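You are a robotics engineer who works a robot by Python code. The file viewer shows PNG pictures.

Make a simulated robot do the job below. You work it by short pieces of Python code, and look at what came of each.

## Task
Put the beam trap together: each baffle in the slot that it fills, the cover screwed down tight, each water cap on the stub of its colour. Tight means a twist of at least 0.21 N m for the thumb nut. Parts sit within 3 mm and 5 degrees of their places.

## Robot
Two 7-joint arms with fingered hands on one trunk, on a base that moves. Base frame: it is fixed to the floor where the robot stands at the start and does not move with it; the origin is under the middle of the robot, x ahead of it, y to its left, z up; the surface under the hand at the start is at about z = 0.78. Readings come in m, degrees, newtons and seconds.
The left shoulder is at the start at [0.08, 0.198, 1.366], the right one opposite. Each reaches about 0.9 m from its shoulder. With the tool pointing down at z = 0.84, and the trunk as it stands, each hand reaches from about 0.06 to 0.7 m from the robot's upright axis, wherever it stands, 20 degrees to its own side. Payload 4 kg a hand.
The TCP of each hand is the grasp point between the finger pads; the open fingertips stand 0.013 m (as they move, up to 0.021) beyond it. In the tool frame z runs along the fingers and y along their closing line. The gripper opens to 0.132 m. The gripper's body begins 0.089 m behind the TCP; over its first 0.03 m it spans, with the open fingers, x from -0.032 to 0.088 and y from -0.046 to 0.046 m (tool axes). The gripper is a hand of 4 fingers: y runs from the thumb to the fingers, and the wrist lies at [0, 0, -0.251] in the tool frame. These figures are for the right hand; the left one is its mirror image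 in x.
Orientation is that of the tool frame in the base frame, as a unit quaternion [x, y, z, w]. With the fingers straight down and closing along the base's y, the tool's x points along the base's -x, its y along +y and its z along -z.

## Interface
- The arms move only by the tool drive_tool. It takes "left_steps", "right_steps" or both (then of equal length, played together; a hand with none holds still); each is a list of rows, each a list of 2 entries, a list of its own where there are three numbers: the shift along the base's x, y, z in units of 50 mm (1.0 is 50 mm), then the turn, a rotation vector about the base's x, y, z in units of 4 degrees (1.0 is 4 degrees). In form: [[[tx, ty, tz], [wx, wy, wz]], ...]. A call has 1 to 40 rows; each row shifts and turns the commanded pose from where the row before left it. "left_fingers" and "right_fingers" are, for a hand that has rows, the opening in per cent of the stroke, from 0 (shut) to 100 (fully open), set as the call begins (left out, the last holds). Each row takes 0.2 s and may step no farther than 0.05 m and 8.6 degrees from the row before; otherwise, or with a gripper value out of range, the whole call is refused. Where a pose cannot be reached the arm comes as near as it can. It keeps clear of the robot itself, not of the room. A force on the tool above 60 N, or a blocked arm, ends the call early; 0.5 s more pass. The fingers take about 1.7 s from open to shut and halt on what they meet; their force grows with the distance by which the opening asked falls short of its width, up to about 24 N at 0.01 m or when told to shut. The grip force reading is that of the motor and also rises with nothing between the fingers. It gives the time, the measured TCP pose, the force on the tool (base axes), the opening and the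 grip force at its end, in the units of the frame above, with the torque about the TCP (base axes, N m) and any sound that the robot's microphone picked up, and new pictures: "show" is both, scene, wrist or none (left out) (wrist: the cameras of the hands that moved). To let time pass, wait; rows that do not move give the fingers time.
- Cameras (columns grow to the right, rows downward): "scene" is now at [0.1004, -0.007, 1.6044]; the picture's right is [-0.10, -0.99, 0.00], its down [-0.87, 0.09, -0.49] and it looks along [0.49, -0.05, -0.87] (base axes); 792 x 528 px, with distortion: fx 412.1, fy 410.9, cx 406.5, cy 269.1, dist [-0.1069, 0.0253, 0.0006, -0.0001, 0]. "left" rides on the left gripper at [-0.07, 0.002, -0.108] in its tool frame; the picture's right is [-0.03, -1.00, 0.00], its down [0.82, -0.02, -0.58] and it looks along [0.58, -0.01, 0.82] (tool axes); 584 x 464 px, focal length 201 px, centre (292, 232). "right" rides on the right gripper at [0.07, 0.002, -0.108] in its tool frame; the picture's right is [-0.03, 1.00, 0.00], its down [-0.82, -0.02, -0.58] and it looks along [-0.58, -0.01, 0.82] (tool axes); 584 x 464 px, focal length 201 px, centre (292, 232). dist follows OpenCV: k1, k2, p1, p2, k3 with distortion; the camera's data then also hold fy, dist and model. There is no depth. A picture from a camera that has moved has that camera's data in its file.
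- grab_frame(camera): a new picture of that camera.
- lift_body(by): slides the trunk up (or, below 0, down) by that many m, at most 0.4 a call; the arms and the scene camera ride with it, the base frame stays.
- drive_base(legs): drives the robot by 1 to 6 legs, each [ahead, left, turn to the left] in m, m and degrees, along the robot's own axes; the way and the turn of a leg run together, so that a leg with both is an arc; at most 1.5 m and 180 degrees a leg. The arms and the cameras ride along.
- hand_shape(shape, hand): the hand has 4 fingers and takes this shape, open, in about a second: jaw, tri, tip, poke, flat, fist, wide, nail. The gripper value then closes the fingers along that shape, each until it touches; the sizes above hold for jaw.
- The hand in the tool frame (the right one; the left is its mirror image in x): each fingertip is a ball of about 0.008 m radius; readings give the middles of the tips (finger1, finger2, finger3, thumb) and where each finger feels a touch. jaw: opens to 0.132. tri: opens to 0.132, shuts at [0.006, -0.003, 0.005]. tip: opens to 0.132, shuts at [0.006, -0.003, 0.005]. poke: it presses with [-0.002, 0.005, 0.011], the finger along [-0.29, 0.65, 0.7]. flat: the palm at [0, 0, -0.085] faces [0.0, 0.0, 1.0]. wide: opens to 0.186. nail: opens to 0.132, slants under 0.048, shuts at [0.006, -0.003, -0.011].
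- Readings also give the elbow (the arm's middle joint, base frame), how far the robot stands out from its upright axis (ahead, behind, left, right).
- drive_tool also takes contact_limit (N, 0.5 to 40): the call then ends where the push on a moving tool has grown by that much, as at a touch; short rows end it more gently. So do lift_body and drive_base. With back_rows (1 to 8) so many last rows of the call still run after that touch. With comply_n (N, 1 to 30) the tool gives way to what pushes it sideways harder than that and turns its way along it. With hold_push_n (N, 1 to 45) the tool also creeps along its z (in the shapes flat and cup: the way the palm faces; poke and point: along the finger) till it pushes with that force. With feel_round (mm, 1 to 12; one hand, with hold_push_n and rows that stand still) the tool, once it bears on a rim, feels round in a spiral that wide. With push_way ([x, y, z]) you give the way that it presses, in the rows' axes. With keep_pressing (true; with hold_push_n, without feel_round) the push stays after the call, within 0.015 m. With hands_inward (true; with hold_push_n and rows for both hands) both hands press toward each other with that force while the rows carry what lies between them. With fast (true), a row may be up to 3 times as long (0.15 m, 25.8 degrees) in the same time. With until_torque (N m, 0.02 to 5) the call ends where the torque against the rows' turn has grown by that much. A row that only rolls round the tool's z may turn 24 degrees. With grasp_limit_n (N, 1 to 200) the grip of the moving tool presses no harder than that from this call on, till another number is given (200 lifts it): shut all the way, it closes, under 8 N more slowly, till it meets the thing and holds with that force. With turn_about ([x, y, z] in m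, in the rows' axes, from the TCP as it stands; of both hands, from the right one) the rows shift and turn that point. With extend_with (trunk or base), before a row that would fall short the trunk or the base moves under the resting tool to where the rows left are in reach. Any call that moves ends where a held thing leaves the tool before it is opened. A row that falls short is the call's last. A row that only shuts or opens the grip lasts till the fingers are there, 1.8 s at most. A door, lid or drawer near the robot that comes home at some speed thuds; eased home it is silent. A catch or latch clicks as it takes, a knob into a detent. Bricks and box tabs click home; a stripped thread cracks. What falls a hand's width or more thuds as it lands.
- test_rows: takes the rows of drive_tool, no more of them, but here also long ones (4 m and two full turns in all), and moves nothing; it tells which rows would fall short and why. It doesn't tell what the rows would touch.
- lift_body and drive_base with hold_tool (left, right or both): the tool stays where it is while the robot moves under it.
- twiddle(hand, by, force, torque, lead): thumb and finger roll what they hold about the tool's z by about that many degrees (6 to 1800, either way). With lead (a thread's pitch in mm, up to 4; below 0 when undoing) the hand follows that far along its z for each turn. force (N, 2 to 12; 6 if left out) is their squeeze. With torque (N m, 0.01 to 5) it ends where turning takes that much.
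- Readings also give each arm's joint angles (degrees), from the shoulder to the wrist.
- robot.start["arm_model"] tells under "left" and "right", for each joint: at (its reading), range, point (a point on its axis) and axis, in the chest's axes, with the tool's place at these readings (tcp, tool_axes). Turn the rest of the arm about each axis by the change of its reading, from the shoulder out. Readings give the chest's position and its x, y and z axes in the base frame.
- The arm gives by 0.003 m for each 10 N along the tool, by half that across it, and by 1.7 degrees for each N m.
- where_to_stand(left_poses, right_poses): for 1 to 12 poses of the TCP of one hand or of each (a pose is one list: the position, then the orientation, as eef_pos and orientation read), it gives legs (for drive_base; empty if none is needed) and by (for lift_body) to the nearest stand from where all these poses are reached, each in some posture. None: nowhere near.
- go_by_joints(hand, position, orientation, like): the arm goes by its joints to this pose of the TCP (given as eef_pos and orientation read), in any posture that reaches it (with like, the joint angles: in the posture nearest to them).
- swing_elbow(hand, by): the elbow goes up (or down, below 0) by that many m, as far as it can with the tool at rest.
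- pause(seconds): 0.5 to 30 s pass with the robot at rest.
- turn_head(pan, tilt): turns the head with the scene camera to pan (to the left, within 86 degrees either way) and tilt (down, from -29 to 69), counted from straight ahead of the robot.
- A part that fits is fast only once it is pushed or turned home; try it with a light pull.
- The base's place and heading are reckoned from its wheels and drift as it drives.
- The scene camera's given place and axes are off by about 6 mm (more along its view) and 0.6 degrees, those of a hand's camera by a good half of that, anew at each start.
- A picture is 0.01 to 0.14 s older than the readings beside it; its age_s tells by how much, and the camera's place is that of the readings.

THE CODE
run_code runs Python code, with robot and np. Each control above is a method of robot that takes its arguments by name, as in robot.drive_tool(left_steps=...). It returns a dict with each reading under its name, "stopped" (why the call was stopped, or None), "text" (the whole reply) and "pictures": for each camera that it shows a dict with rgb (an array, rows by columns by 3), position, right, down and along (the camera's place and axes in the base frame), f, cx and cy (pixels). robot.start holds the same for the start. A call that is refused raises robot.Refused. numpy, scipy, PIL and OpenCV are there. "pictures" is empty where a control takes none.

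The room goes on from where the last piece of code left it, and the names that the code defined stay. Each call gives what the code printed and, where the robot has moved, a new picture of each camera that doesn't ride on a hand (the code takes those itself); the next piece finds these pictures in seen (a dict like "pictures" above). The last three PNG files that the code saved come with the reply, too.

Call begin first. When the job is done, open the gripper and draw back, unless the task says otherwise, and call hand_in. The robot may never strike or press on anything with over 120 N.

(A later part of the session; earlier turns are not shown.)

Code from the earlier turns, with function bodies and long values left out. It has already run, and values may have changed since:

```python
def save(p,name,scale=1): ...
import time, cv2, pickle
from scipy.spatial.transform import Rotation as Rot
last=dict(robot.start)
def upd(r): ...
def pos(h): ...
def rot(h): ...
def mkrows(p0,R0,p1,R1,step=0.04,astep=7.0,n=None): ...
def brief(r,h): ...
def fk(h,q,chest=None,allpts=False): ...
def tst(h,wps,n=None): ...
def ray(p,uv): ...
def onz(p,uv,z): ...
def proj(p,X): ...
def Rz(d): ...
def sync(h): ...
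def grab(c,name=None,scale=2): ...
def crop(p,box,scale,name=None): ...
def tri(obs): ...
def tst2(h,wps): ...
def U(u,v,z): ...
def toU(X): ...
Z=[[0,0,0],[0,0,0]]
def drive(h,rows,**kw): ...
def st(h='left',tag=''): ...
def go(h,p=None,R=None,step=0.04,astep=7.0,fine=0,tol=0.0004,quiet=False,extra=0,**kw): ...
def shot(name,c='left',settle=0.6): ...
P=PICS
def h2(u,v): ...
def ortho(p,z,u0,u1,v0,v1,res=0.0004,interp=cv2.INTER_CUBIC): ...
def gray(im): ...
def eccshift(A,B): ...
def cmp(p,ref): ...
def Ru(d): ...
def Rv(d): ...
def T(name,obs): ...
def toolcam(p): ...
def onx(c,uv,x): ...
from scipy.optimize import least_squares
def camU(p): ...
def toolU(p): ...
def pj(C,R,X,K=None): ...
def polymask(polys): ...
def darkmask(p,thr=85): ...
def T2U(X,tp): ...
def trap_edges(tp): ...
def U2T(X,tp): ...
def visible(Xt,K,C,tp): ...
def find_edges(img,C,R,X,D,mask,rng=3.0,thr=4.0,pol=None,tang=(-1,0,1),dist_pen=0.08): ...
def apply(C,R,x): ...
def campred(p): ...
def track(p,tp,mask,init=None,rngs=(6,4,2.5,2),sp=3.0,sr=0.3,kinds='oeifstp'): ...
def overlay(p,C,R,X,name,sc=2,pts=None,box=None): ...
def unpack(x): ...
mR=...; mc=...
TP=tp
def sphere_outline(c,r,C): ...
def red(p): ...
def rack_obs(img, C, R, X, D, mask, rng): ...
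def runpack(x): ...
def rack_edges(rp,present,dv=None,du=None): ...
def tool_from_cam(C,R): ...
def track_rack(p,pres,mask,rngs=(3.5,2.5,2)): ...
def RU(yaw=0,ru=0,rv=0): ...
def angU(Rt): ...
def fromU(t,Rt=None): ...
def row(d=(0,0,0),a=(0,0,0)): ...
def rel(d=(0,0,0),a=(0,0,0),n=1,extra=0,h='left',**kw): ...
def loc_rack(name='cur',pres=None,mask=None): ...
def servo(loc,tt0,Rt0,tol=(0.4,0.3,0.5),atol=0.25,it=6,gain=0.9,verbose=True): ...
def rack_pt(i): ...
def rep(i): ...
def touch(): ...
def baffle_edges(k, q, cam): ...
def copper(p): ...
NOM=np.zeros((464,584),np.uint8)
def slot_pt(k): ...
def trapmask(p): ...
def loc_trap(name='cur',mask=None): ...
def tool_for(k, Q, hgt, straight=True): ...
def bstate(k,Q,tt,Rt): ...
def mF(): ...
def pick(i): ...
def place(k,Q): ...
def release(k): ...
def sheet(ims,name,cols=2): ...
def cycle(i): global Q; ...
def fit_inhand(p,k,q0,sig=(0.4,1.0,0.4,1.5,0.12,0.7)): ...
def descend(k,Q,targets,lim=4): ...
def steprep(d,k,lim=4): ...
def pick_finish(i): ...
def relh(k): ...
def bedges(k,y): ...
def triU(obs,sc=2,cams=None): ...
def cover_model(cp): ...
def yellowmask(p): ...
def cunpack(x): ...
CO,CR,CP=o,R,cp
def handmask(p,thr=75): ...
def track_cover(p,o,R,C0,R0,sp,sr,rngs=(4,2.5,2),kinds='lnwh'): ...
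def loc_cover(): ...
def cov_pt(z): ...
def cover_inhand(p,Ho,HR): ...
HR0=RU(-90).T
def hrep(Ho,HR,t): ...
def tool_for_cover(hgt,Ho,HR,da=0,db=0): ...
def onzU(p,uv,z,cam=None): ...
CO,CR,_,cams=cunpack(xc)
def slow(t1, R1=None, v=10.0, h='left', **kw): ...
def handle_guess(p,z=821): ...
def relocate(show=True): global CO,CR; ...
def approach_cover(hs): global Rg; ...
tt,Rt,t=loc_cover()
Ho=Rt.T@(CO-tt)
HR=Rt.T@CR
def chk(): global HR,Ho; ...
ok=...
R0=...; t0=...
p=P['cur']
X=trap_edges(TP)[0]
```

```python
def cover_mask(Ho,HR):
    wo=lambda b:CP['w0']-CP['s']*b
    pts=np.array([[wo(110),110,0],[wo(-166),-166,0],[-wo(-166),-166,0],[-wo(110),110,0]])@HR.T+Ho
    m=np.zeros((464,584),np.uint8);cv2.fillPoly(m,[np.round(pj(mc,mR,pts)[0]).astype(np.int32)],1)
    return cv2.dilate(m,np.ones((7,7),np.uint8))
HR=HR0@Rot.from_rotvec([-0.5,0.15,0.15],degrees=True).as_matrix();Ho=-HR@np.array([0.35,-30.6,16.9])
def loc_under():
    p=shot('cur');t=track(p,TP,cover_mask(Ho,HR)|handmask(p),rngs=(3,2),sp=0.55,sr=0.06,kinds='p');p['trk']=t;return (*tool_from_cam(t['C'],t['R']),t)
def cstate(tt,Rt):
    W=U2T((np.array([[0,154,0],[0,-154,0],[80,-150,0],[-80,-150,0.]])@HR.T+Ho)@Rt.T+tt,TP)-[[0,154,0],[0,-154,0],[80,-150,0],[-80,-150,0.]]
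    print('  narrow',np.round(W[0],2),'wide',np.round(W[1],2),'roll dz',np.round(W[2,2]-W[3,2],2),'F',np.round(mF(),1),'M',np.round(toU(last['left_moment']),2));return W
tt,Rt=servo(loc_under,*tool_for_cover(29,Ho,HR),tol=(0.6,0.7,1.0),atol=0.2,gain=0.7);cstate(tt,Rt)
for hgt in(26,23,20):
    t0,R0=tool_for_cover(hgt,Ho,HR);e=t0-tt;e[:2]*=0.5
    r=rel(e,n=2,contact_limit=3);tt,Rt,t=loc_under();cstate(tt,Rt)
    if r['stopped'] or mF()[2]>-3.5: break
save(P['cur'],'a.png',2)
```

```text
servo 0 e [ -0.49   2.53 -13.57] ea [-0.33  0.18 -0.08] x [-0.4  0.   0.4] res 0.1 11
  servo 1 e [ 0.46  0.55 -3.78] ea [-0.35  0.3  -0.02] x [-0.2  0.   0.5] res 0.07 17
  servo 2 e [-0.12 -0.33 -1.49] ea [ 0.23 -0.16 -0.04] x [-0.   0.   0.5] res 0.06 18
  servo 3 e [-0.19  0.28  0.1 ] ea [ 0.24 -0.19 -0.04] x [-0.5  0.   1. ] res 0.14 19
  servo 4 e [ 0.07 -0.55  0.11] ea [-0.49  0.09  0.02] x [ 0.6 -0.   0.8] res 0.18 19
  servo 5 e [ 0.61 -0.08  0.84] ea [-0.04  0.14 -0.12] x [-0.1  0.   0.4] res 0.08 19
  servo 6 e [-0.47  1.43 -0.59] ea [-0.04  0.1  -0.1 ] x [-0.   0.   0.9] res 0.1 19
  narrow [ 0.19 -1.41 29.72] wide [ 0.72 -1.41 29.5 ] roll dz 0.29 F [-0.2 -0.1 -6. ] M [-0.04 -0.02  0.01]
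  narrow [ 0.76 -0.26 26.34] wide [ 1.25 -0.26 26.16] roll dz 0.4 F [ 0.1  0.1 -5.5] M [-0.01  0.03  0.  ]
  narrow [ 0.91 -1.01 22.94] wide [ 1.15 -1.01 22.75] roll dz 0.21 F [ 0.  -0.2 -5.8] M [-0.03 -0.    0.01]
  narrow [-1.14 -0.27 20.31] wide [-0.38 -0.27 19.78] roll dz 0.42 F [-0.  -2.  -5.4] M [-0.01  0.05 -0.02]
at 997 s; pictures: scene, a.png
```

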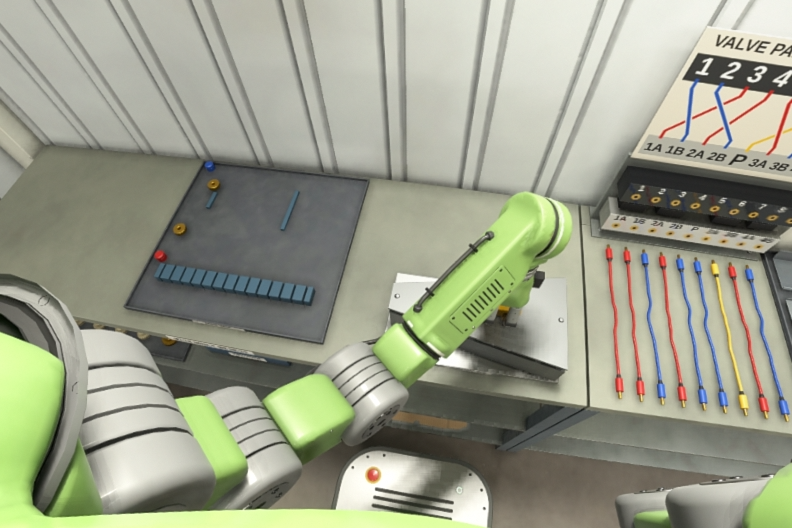

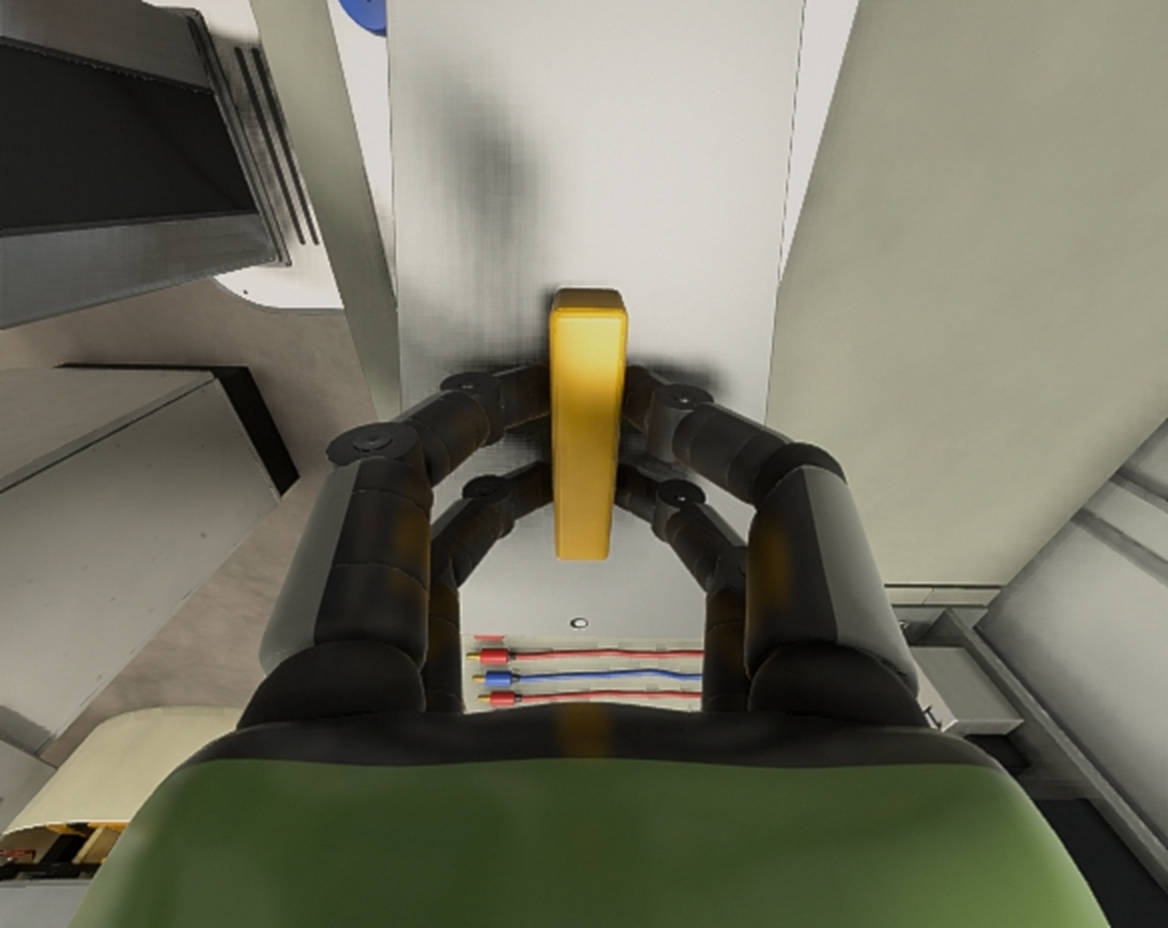

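```python
bias=np.array([0,-0.8,0])
for hgt in(16,12,8,5.5,4,3):
    t0,R0=tool_for_cover(hgt,Ho,HR);e=t0+bias-tt;e[:2]*=0.5
    F=mF()
    for a in(0,1):
        if abs(F[a])>1.5: e[a]=np.sign(F[a])*(0.4+0.1*abs(F[a]))
    r=rel(e,n=2,contact_limit=6);tt,Rt,t=loc_under();cstate(tt,Rt)
    if r['stopped'] or mF()[2]>-0.5: break
save(P['cur'],'a.png',1.5)
```

```text
narrow [ 0.22 -0.9  15.76] wide [ 0.24 -0.9  15.25] roll dz 0.2 F [-0.3 -0.4 -5.9] M [-0.04 -0.   -0.02]
  narrow [-0.2  -0.97 13.23] wide [ 0.27 -0.97 12.76] roll dz 0.16 F [ 0.1 -0.  -5.7] M [ 0.02 -0.01 -0.02]
  narrow [-0.24 -0.62  7.74] wide [-0.11 -0.62  7.26] roll dz 0.26 F [-0.1 -0.2 -5.9] M [-0.03 -0.    0.01]
  narrow [-0.48 -0.72  6.08] wide [-0.45 -0.72  5.8 ] roll dz 0.42 F [-0.1  0.1 -5.9] M [-0.01  0.   -0.01]
  narrow [ 0.06 -0.68  5.39] wide [ 0.36 -0.68  5.44] roll dz 0.8 F [ 0.4 -1.1 -1.3] M [-0.03 -0.1   0.06]
  narrow [-0.11 -0.72  5.19] wide [ 0.61 -0.72  5.49] roll dz 1.01 F [-0.4  1.1  3.8] M [-0.01 -0.08  0.04]
at 1005 s; pictures: scene, a.png
```

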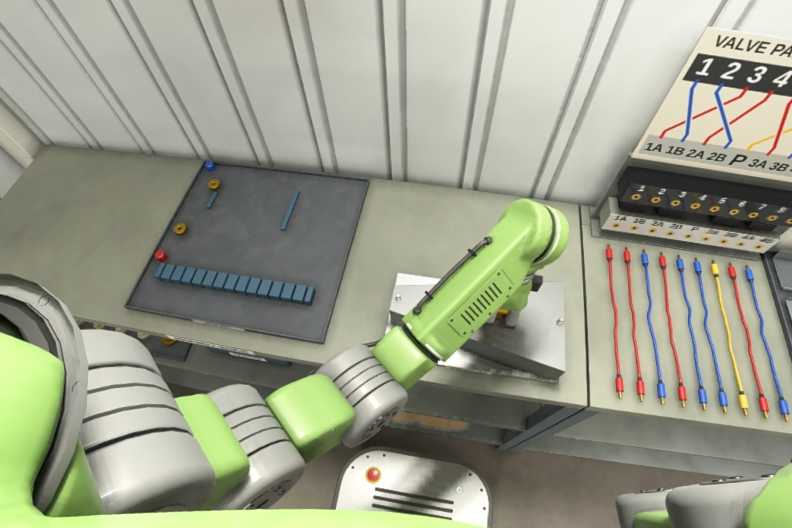

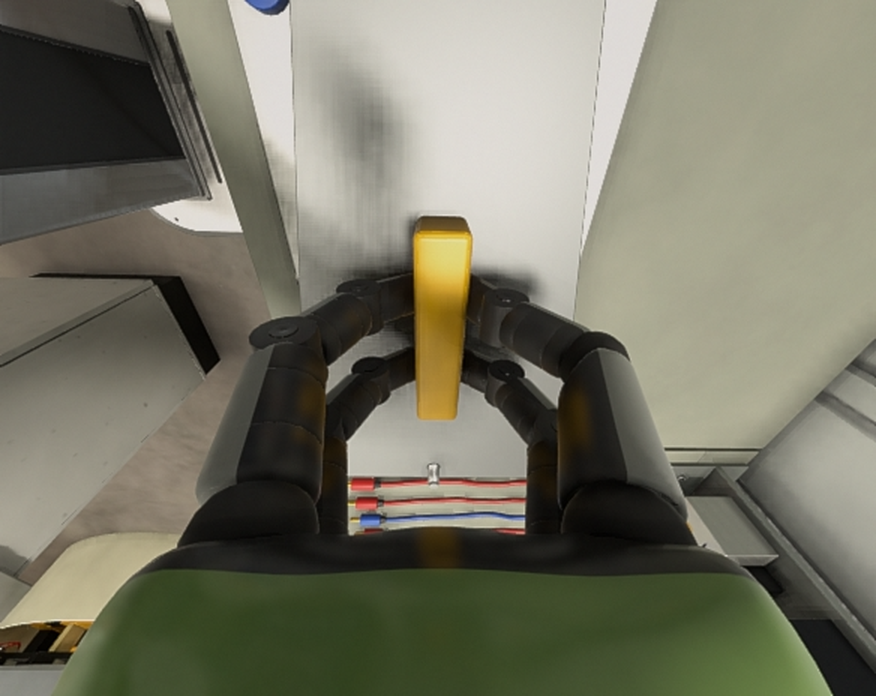

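```python
rel((0,0,1.5));rel(extra=2,fingers=35);st();rel((0,0,50),n=5)
drive('left',[Z],fingers=100)
for n,v in [('G0',([500,-520,915],RU(-45))),('G1',([500,-560,905],RU(0))),('G2',([500,-420,915],RU(0))),('G3',([490,-310,900],RU(0))),('G4',([440,-260,900],RU(0)))]:
    go('left',*fromU(*v));shot(n)
print(last['left_joint angles'])
save(P['G2'],'a.png',1.5);sheet([crop(P['G1'],(200,120,320,240),5),crop(P['G3'],(270,120,390,240),5),crop(P['G4'],(130,100,290,260),3.75),crop(P['G3'],(230,20,390,180),3.75)],'b.png')
```

```text
left t 1007.9 uvz [ 494.8 -466.   874.9] rot [  0.67   0.32 -90.68] F [-1.1  0.3 -0.1] M [-0.03  0.03 -0.03] gap 0.0448 gf 0.0 stop None
 left t 1012.7 uvz [ 499.1 -518.6  913.6] rot [ -0.1    0.13 -45.41] F [-0.8 -0.2  0.2] M [ 0.03 -0.01 -0.02] gap 0.1307 gf 0.0 stop None
 left t 1015.0 uvz [ 499.1 -560.7  904.4] rot [-0.15 -0.33  0.37] F [-0.2 -0.2 -0.7] M [-0.03 -0.    0.  ] gap 0.1307 gf 0.1 stop None
 left t 1017.0 uvz [ 500.7 -423.8  913.6] rot [-0.22  0.14  0.13] F [-0.3 -0.4 -0.7] M [-0.02  0.    0.04] gap 0.1307 gf 0.0 stop None
 left t 1018.8 uvz [ 490.8 -307.5  901.5] rot [0.14 0.22 0.02] F [-0.3  1.   0.5] M [-0.02 -0.02  0.05] gap 0.1307 gf 0.1 stop None
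 left t 1020.9 uvz [ 439.9 -258.5  901.1] rot [ 0.2  -0.25  0.02] F [-0.2 -0.5  0.2] M [-0.03 -0.03 -0.01] gap 0.1307 gf 0.0 stop None
[-16.3, -29.0, 51.8, 92.0, 115.8, 152.4, 42.7]
at 1022 s; pictures: scene, a.png, b.png
```

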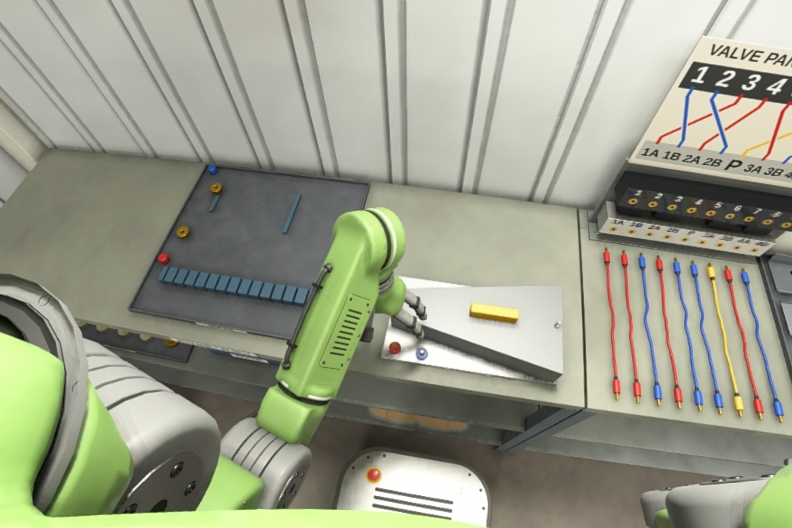

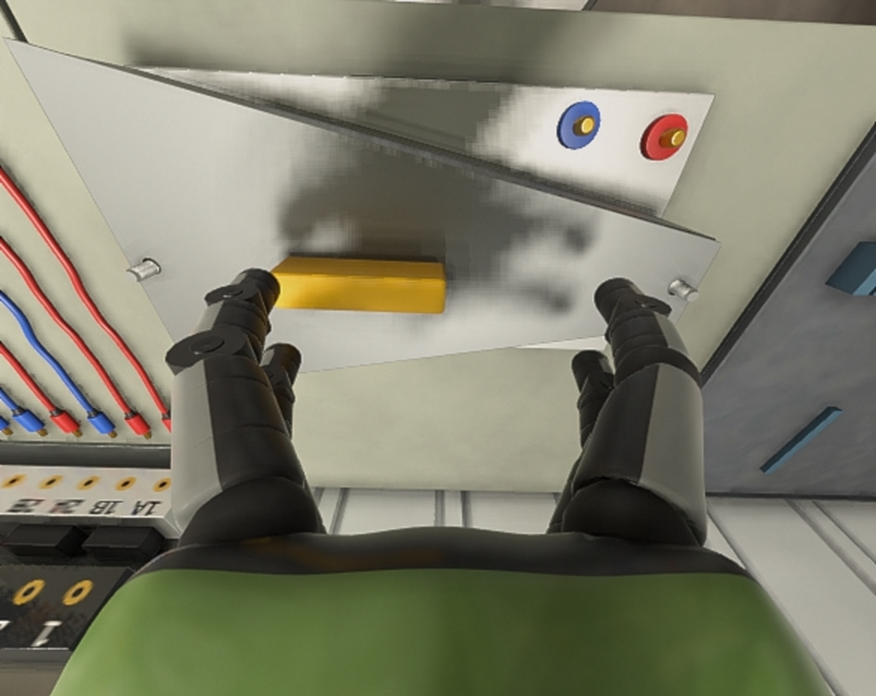

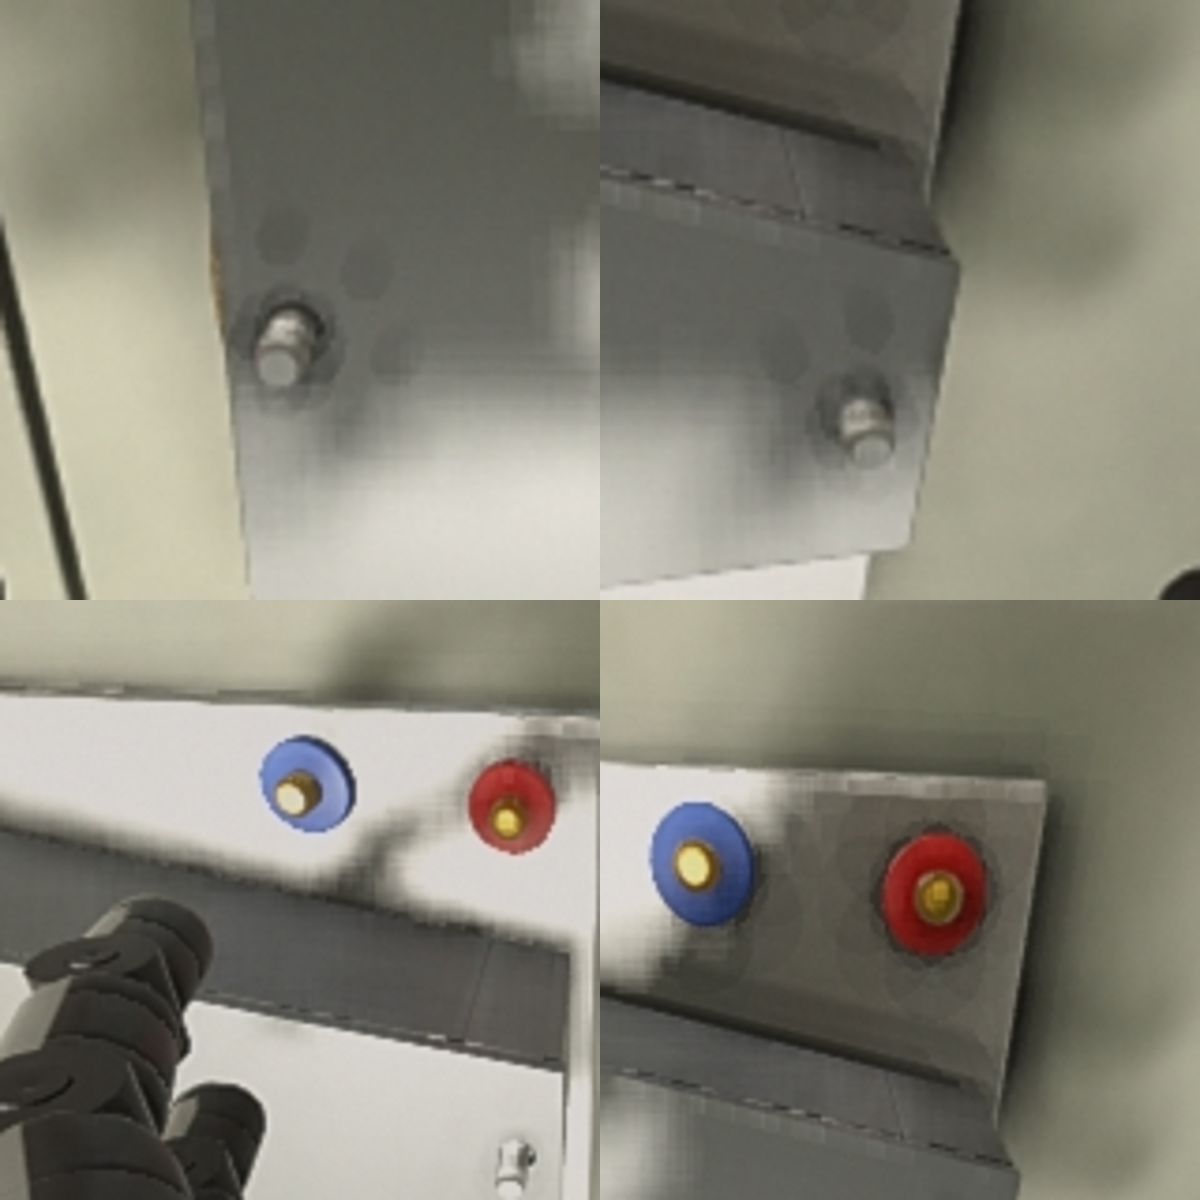

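```python
go('left',*fromU([520,-170,930],RU(0)))
def tips(): return np.round(np.array(last['left_fingertips'])*1000,1).tolist()
ims=[]
for sh in('tri','tip'):
    upd(robot.hand_shape(shape=sh,hand='left'));print(sh,last['left_finger_gap'],tips())
    for f_ in(35,22,14):
        drive('left',[Z],fingers=f_);print(' ',f_,last['left_finger_gap'],tips())
        if f_ in(35,22): ims.append(crop(shot(sh+str(f_)),(120,120,470,370),2))
sheet(ims,'a.png')
```

```text
left t 1023.5 uvz [ 522.  -169.6  928.1] rot [-0.1   0.13  0.13] F [-0.6  0.5  0.1] M [ 0.04  0.   -0.05] gap 0.1307 gf 0.0 stop None
tri 0.1307 [[-17.8, 75.6, 5.1], [17.4, 74.4, 5.1], [18.7, -73.9, 5.1], [-17.8, -73.7, 4.6]]
  35 0.045 [[-17.6, 30.2, 5.0], [17.4, 29.5, 5.4], [18.5, -30.0, 4.6], [-18.3, -32.1, 5.9]]
  22 0.0263 [[-17.6, 18.3, 4.2], [17.8, 18.1, 4.5], [18.4, -18.5, 4.1], [-17.7, -18.9, 3.7]]
  14 0.0198 [[-17.9, 16.2, 3.8], [18.1, 14.9, 4.6], [18.3, -16.1, 4.3], [-18.3, -17.3, 4.0]]
tip 0.1246 [[-18.1, 72.9, 6.5], [18.5, 73.0, 5.9], [17.9, -73.0, 5.7], [-18.3, -72.6, 5.9]]
  35 0.045 [[-17.6, 29.0, 4.4], [18.1, 29.0, 4.5], [18.4, -28.7, 4.7], [-18.0, -31.0, 5.3]]
  22 0.0287 [[-18.1, 20.0, 4.3], [17.8, 19.8, 4.0], [18.0, -19.7, 4.7], [-17.5, -21.1, 4.5]]
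  14 0.0188 [[-18.2, 15.9, 5.2], [17.4, 15.9, 5.6], [17.7, -16.9, 4.9], [-18.2, -16.4, 4.6]]
at 1037 s; pictures: scene, a.png
```

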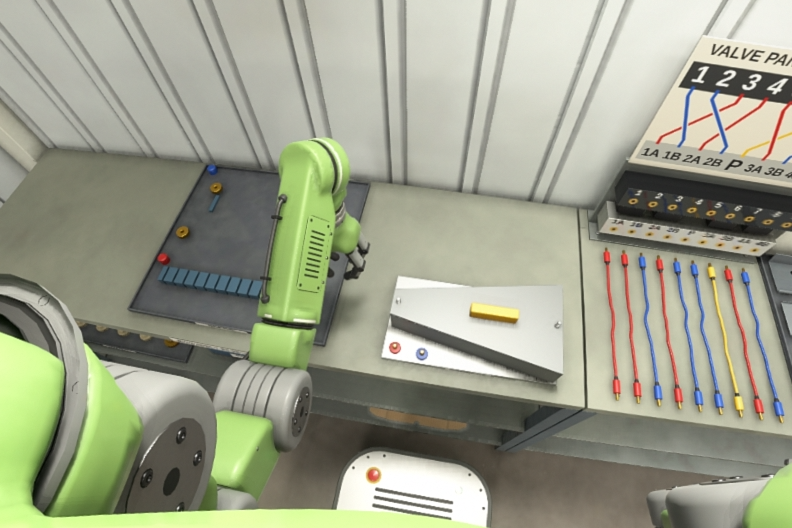

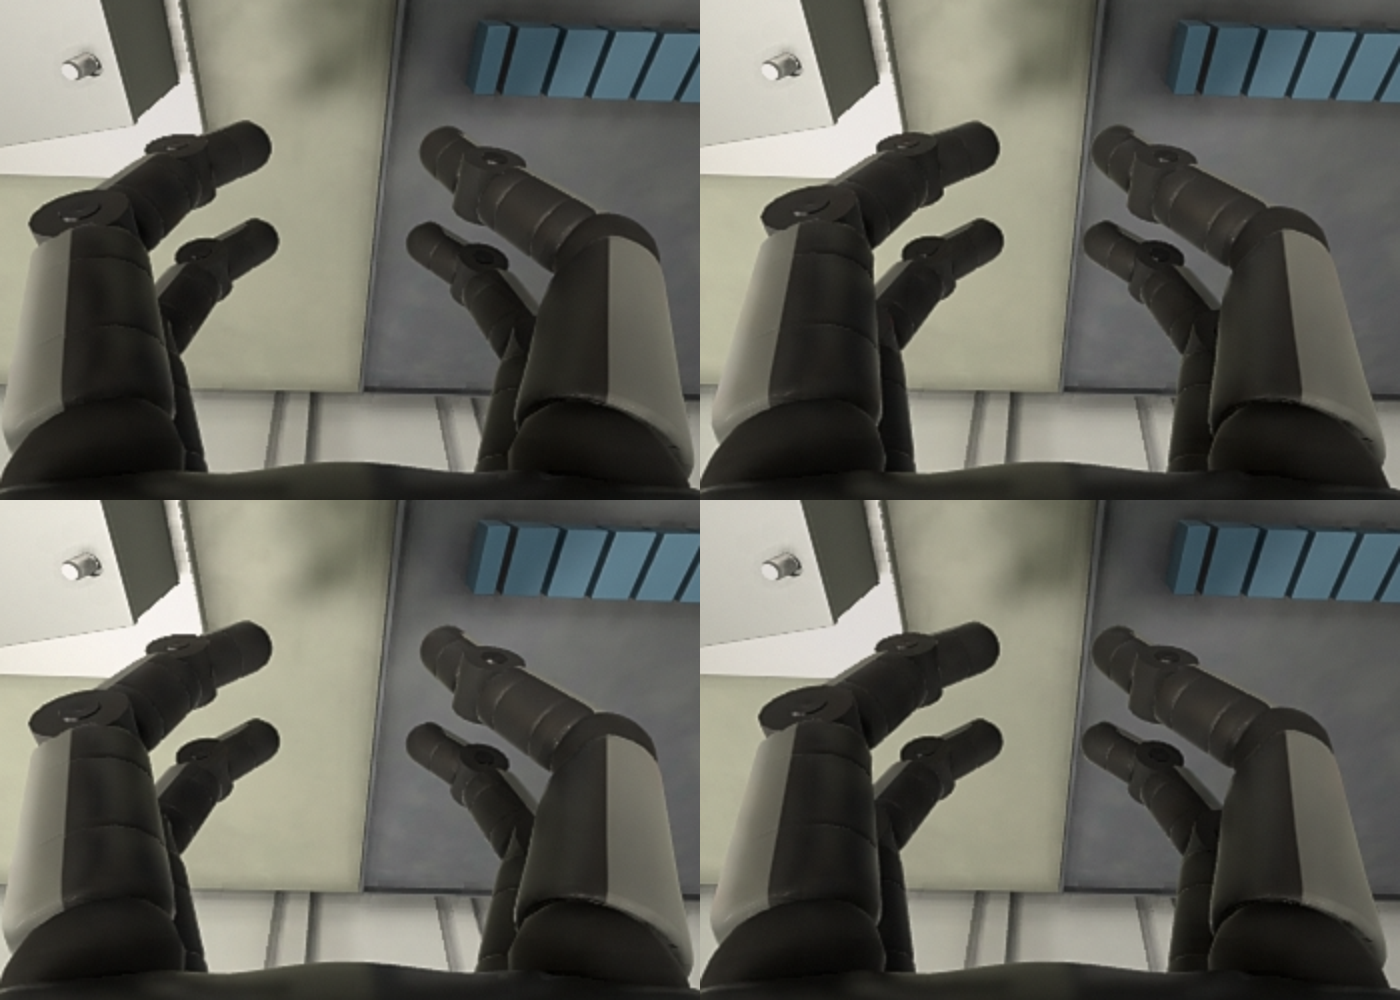

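```python
upd(robot.hand_shape(shape='jaw',hand='left'))
for n,uvs in dict(D0=[(300,527),(430,531),(590,535),(628,536),(1100,548)],D3=[(60,622),(700,636),(1000,641)],K1=[(250,634),(700,647),(1000,652)]).items():
    print(n,[np.round(onzU(P[n],h2(*uv),781),0).tolist() for uv in uvs])
print('bench edge',np.round(onzU(P['T3'],h2(900,33),781)),np.round(onzU(P['T3'],h2(300,3),781)))
print('base',toU([0.1334,-0.3494,0]))
crop(P['D0'],(180,240,584,340),3.5,'a.png');crop(P['D6'],(400,0,584,330),3,'b.png')
```

```text
D0 [[862.0, -305.0, 781.0], [864.0, -191.0, 781.0], [865.0, -49.0, 781.0], [865.0, -15.0, 781.0], [869.0, 415.0, 781.0]]
D3 [[865.0, -228.0, 781.0], [870.0, 347.0, 781.0], [870.0, 631.0, 781.0]]
K1 [[861.0, -374.0, 781.0], [869.0, 108.0, 781.0], [868.0, 441.0, 781.0]]
bench edge [ 371. -280.  781.] [ 370. -547.  781.]
base [ 0.0591 -0.3693  0.    ]
at 1038 s; pictures: scene, a.png, b.png
```

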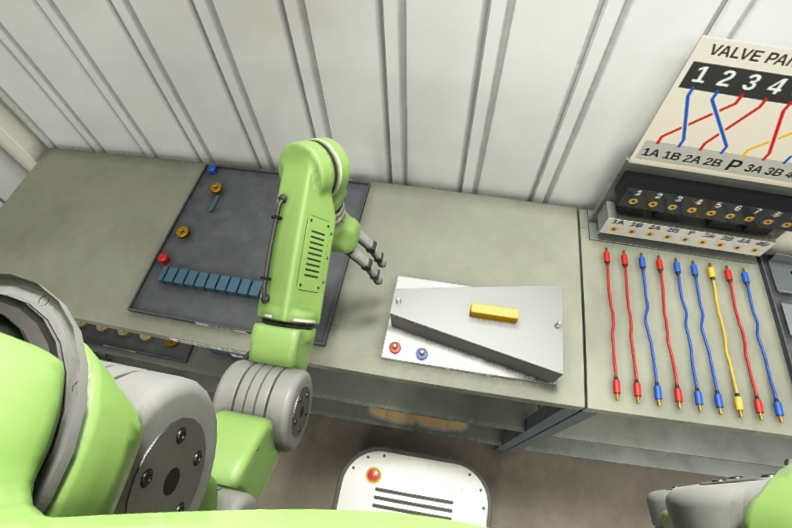

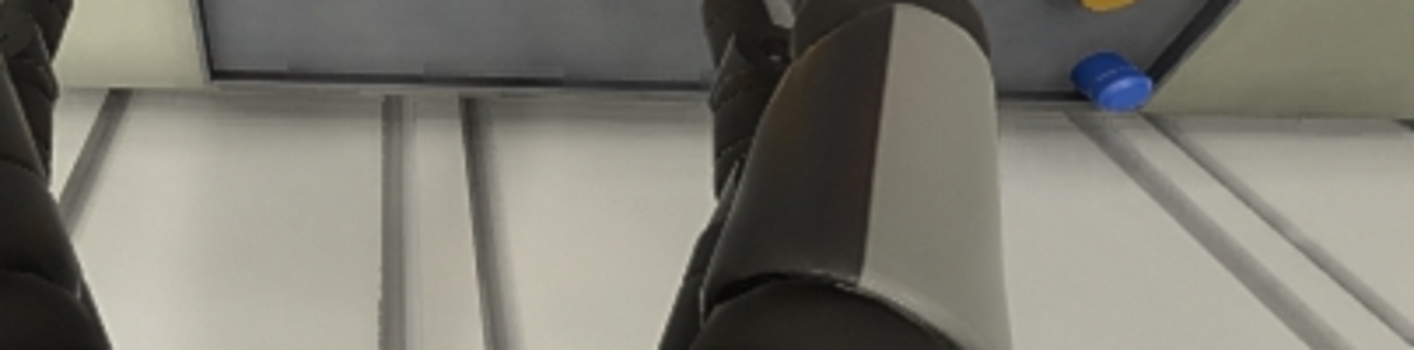

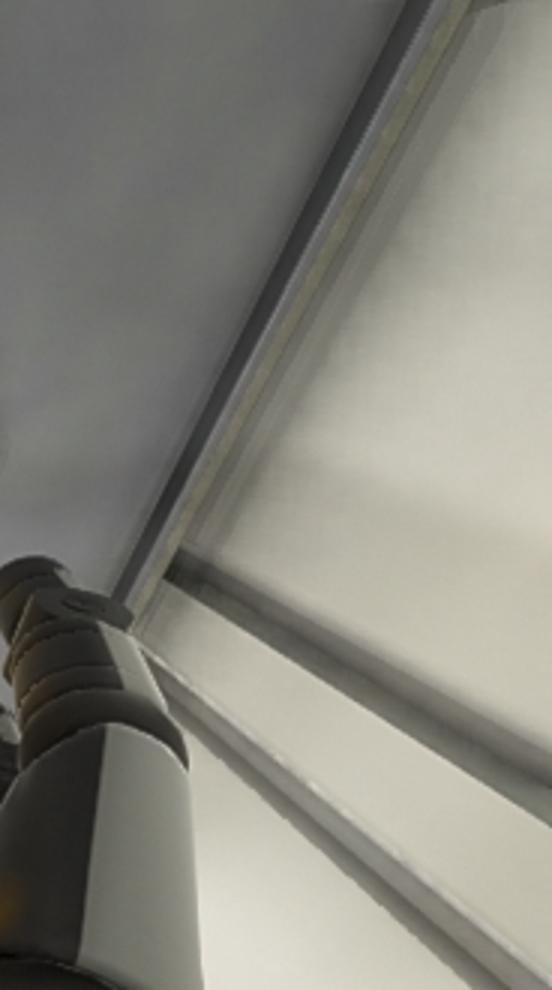

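```python
r=upd(robot.drive_base(legs=[[0,0.34,0],[0.02,0,0]]));print(r['stopped'],r['robot x, y, heading'],toU([*r['robot x, y, heading'][:2],0]),r['stands out']);st();st('right')
upd(robot.pause(seconds=1))
go('left',*fromU([640,250,900],RU(0)));shot('N0');save(P['N0'],'a.png',2);print(last['left_joint angles'],last['chest position'])
```

```text
None [0.0792, 0.001, 11.5] [ 0.0777 -0.0152  0.    ] [0.523, 0.275, 0.283, 0.746]
 left t 1041.2 uvz [543.1 185.8 926. ] rot [-0.19  0.37  0.37] F [ 0.5 -0.  -0.4] M [ 0.01 -0.02  0.02] gap 0.1309 gf 0.0 stop None
 right t 1041.2 uvz [ 268.9 -672.9  905.7] rot [  0.15  -0.18 160.05] F [ 0.1 -0.8  0.9] M [-0.02  0.    0.  ] gap 0.1321 gf 0.1 stop None
 left t 1043.6 uvz [641.  249.7 901.4] rot [-0.2   0.25 -0.09] F [-0.2 -0.2 -0.2] M [0.   0.01 0.03] gap 0.1309 gf 0.0 stop None
[8.1, 9.4, 42.9, 54.9, 128.5, 136.8, 30.2] [0.0831, 0.0011, 1.3371]
at 1044 s; pictures: scene, a.png
```

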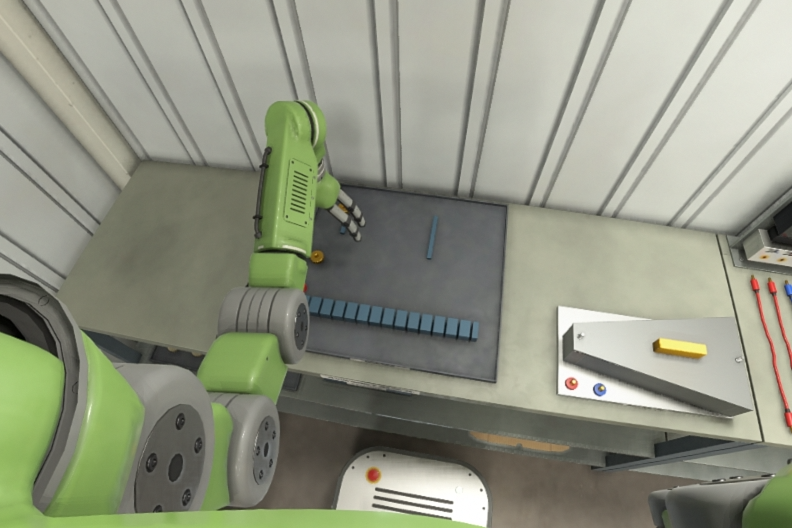

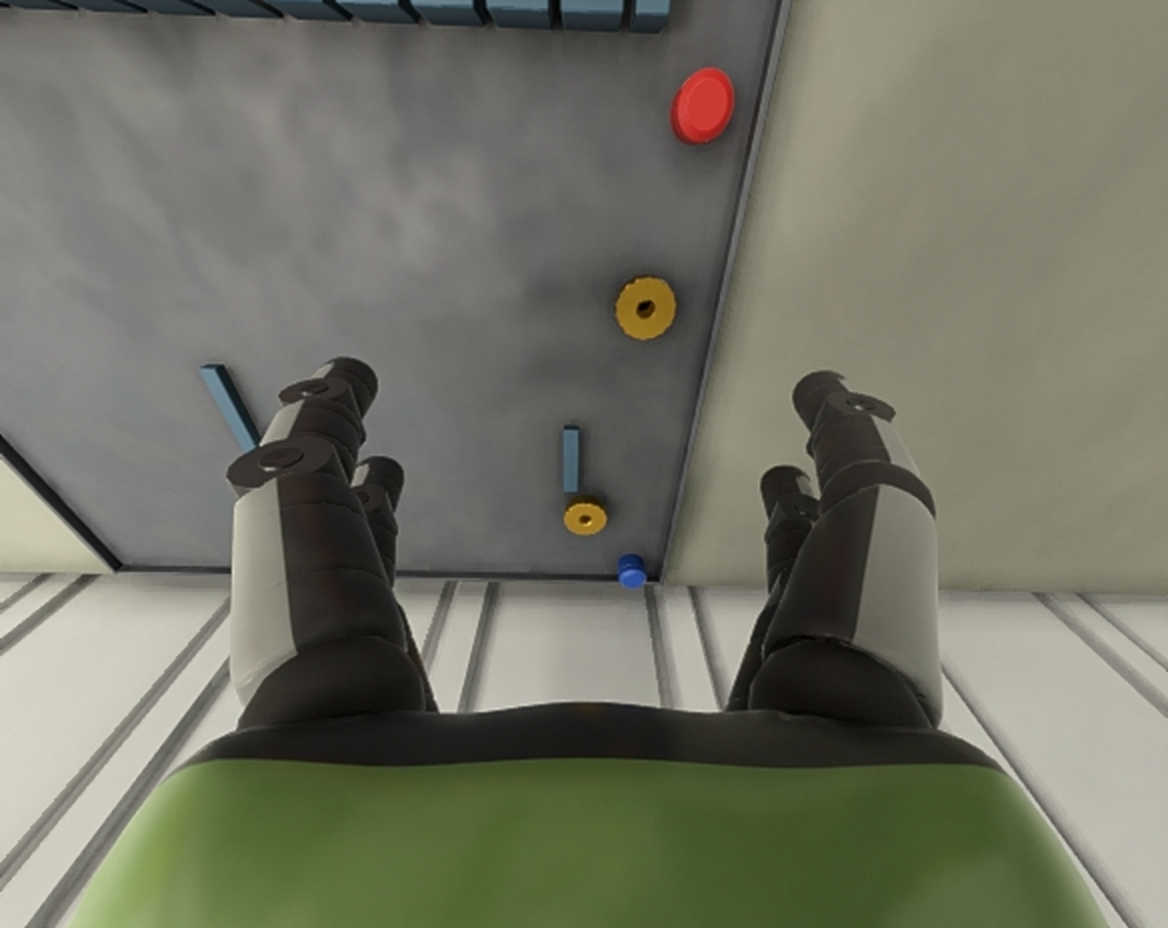

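```python
vs=[('N1',[624,274,850],RU(0)),('N2',[560,280,850],RU(0)),('N3',[540,275,870],RU(0,0,-45)),('N4',[640,275,860],RU(0,0,-45)),('N5',[760,265,860],RU(0,0,-45))]
print(tst2('left',[fromU(v[1],v[2]) for v in vs]))
```

```text
7 left hand would fall short: row 4, 5, 6, 7 (row 4: joint 5 at its end (1 is at the shoulder); short by 0.007 m and 10.0 degrees; another posture of the arm reaches the last pose; with extend_with the robot looks for a place from which the rows are in reach)
at 1044 s; pictures: scene
```

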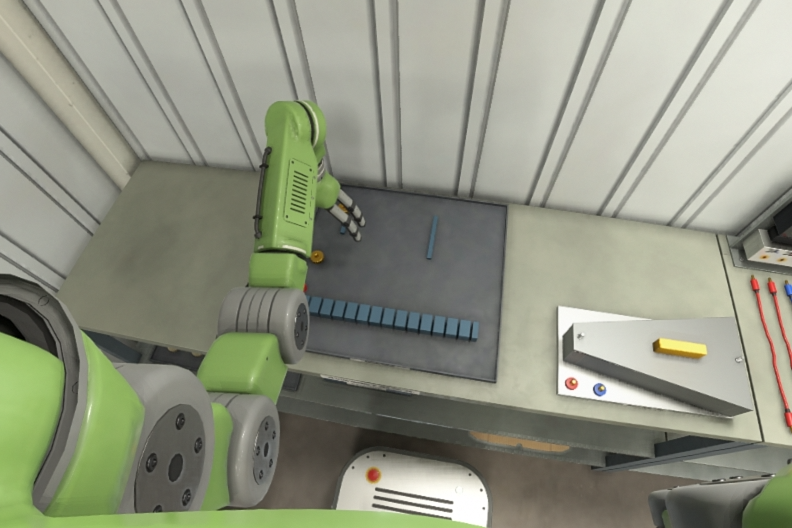

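```python
vs=[('N1',[624,274,845],RU(0)),('N2',[545,287,850],RU(0)),('N3',[545,200,850],RU(0)),('N4',[690,200,850],RU(0,0,-10)),('N5',[770,265,850],RU(0,0,-20))]
print(tst2('left',[fromU(v[1],v[2]) for v in vs]))
for n,t_,R_ in vs[:4]:
    go('left',*fromU(t_,R_));shot(n)
def zoomat(p,X,r=30,sc=8):
    c=pj(*campred(p),np.array([X],float))[0][0];x,y=int(c[0]),int(c[1]);return crop(p,(x-r,y-r,x+r,y+r),sc)
sheet([zoomat(P[n],X,30,6) for X in([624,274,793],[545,287,796]) for n in('N1','N2','N3','N4')],'a.png',4)
```

```text
6 every row is in reach
 left t 1045.1 uvz [625.6 274.5 845.3] rot [-0.11  0.01 -0.09] F [ 0.4  0.1 -0.3] M [-0.04 -0.01  0.01] gap 0.1309 gf 0.1 stop None
 left t 1046.7 uvz [544.  286.1 850.3] rot [ 0.08 -0.35 -0.09] F [-0.1  0.   0.4] M [ 0.03 -0.01  0.02] gap 0.1309 gf 0.1 stop None
 left t 1048.4 uvz [544.7 198.3 849.5] rot [ 0.11 -0.01 -0.09] F [0.  0.  0.2] M [ 0.03 -0.01  0.  ] gap 0.1309 gf 0.0 stop None
 left t 1050.5 uvz [687.6 199.2 850.7] rot [  0.   -10.03   0.3 ] F [-0.3 -0.   0.1] M [0.02 0.02 0.01] gap 0.1309 gf 0.0 stop None
at 1051 s; pictures: scene, a.png
```

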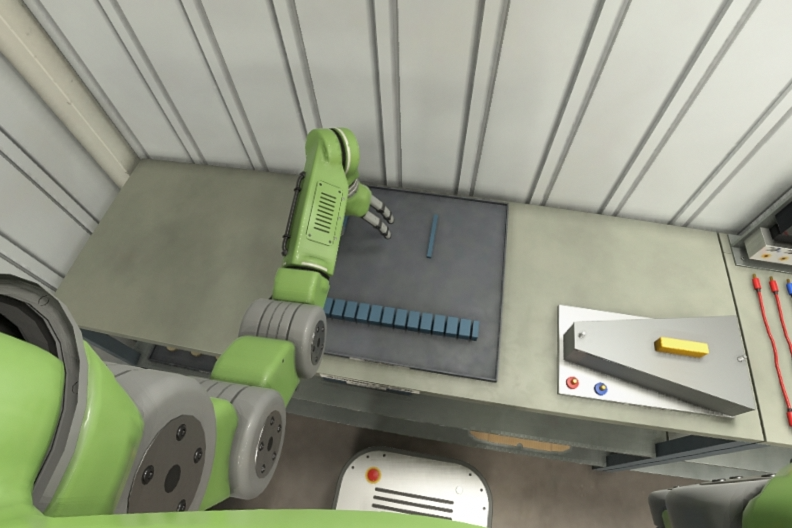

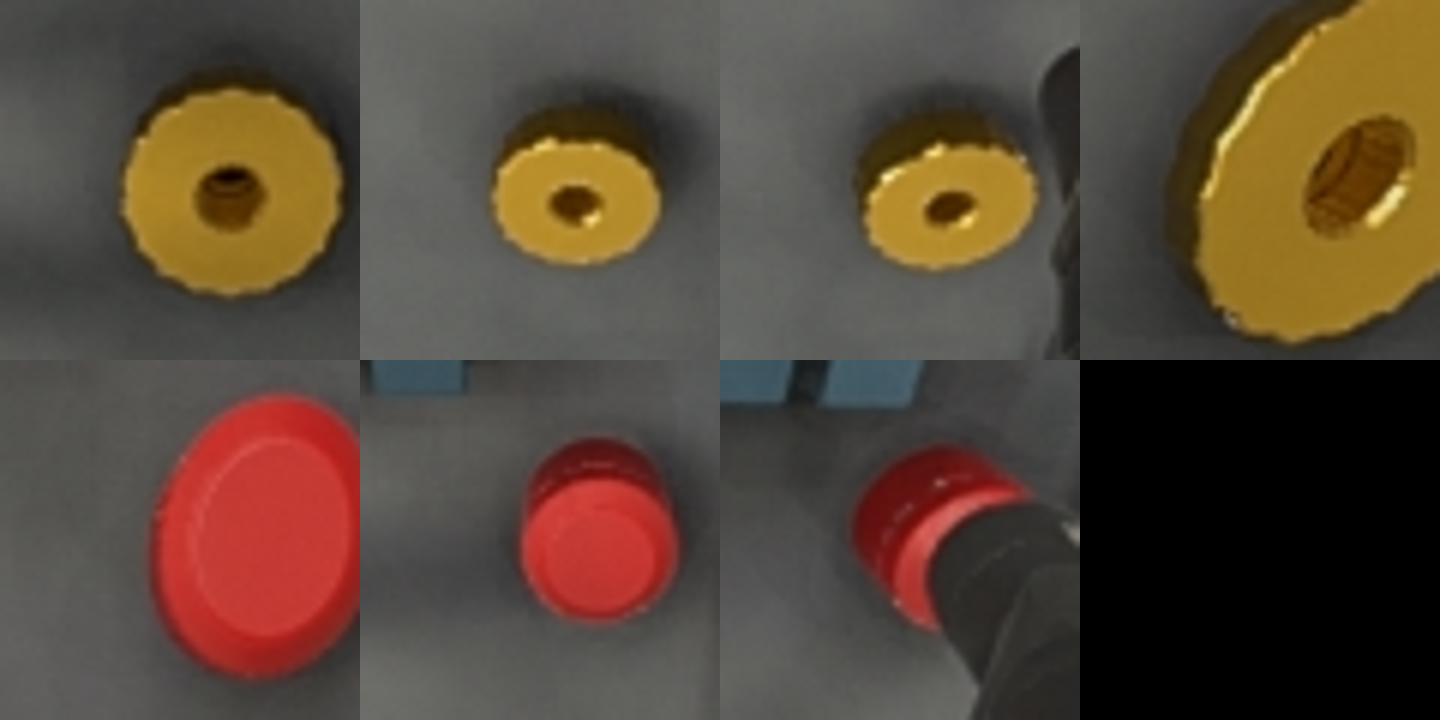

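```python
def circ(c,r,n=48,Rm=None):
    a=np.linspace(0,2*np.pi,n,endpoint=False);X=np.stack([r*np.cos(a),r*np.sin(a),0*a],1);D=np.stack([-np.sin(a),np.cos(a),0*a],1)
    if Rm is not None: X=X@Rm.T;D=D@Rm.T
    return X+c,D
def chan(p,kind):
    im=np.asarray(p['rgb']).astype(np.float32)
    return {'gold':im[...,0]-im[...,2],'red':im[...,0]-im[...,1],'blue':im[...,2]-im[...,0],'R':im[...,0],'B':im[...,2],'gray':im.mean(2)}[kind]
def circ_pol(C,R,X,D,c):
    px=pj(C,R,X)[0];t=pj(C,R,X+D*.5)[0]-px;n=np.stack([-t[:,1],t[:,0]],1);return np.sign(((pj(C,R,c[None])[0]-px)*n).sum(1))
def fit_circle(ns,c,r,kind,rngs=(7,4,2.5,2),sel=None,fixr=False,fixz=False,masks=None,sgn=1,cams=None):
    x=np.r_[c,r].astype(float);x0=x.copy();cams=cams or {n:campred(P[n]) for n in ns}
    for rng in rngs:
        X,D=circ(x[:3],x[3]);obs={}
        for n in ns:
            m,nn,ok,g=find_edges(chan(P[n],kind),*cams[n],X,D,NOM if masks is None else masks[n],rng,thr=5,pol=sgn*circ_pol(*cams[n],X,D,x[:3]),tang=(-.5,0,.5))
            if sel is not None: ok&=sel(X,x[:3],cams[n][0])
            obs[n]=(m,nn,ok)
        def f(x,raw=False):
            X=circ(x[:3],x[3])[0];r=[((pj(*cams[n],X[obs[n][2]])[0]-obs[n][0][obs[n][2]])*obs[n][1][obs[n][2]]).sum(1) for n in ns]
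            if raw: return r
            r=np.concatenate(r);sc=rng/3;return np.r_[np.sign(r)*sc*np.sqrt(np.log1p((r/sc)**2)),(x[3]-x0[3])*(100 if fixr else 0.01),(x[2]-x0[2])*(100 if fixz else 0.01)]
        x=least_squares(f,x).x
    return x,[(len(r),round(float(np.median(abs(r))),2) if len(r) else None) for r in f(x,True)]
nn_=['N0','N1','N2','N3']
c=onzU(P['N1'],(0,0),800)
print(triU(dict(N0=(646,309),N1=(0,0)))[0]*0)
xn,info=fit_circle(nn_,[624.5,281,801],15,'R');print('nut top',xn,info)
nearside=lambda X,c,C:((X-c)[:,:2]@((C-c)[:2]/np.linalg.norm((C-c)[:2])))>6
for z in(785,790):
    print('nut bottom',fit_circle(['N2','N3'],[xn[0],xn[1],z],15,'gold',rngs=(4,3,2),sel=nearside,fixr=True))
xr_,info=fit_circle(['N0','N1','N2'],[545,295,804],11.2,'R');print('cap rim',xr_,info)
ims=[]
for n in('N1','N2','N3'):
    X=np.vstack([circ(xn[:3],xn[3],24)[0],circ([xn[0],xn[1],785],xn[3],24)[0]]);c=pj(*campred(P[n]),xn[None,:3])[0][0].astype(int)
    ims.append(overlay(P[n],*campred(P[n]),X,None,8,box=(c[0]-28,c[1]-32,c[0]+28,c[1]+24)))
for n in('N0','N2','N3'):
    X=np.vstack([circ(xr_[:3],xr_[3],24)[0],circ([xr_[0],xr_[1],785],xr_[3],24)[0]]);c=pj(*campred(P[n]),xr_[None,:3])[0][0].astype(int)
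    ims.append(overlay(P[n],*campred(P[n]),X,None,8,box=(c[0]-28,c[1]-32,c[0]+28,c[1]+24)))
sheet(ims,'a.png',3)
```

```text
[0. 0. 0.]
nut top [621.7033 279.7529 800.4034  15.0005] [(48, 0.47), (48, 0.42), (48, 0.35), (48, 0.48)]
nut bottom (array([621.4107, 279.7978, 791.3577,  15.    ]), [(18, 0.36), (17, 0.28)])
nut bottom (array([620.8659, 279.1432, 792.3874,  14.9999]), [(15, 0.52), (18, 0.19)])
cap rim [544.4597 294.6025 799.8442  11.1461] [(43, 1.45), (48, 0.23), (48, 0.17)]
at 1051 s; pictures: a.png
```

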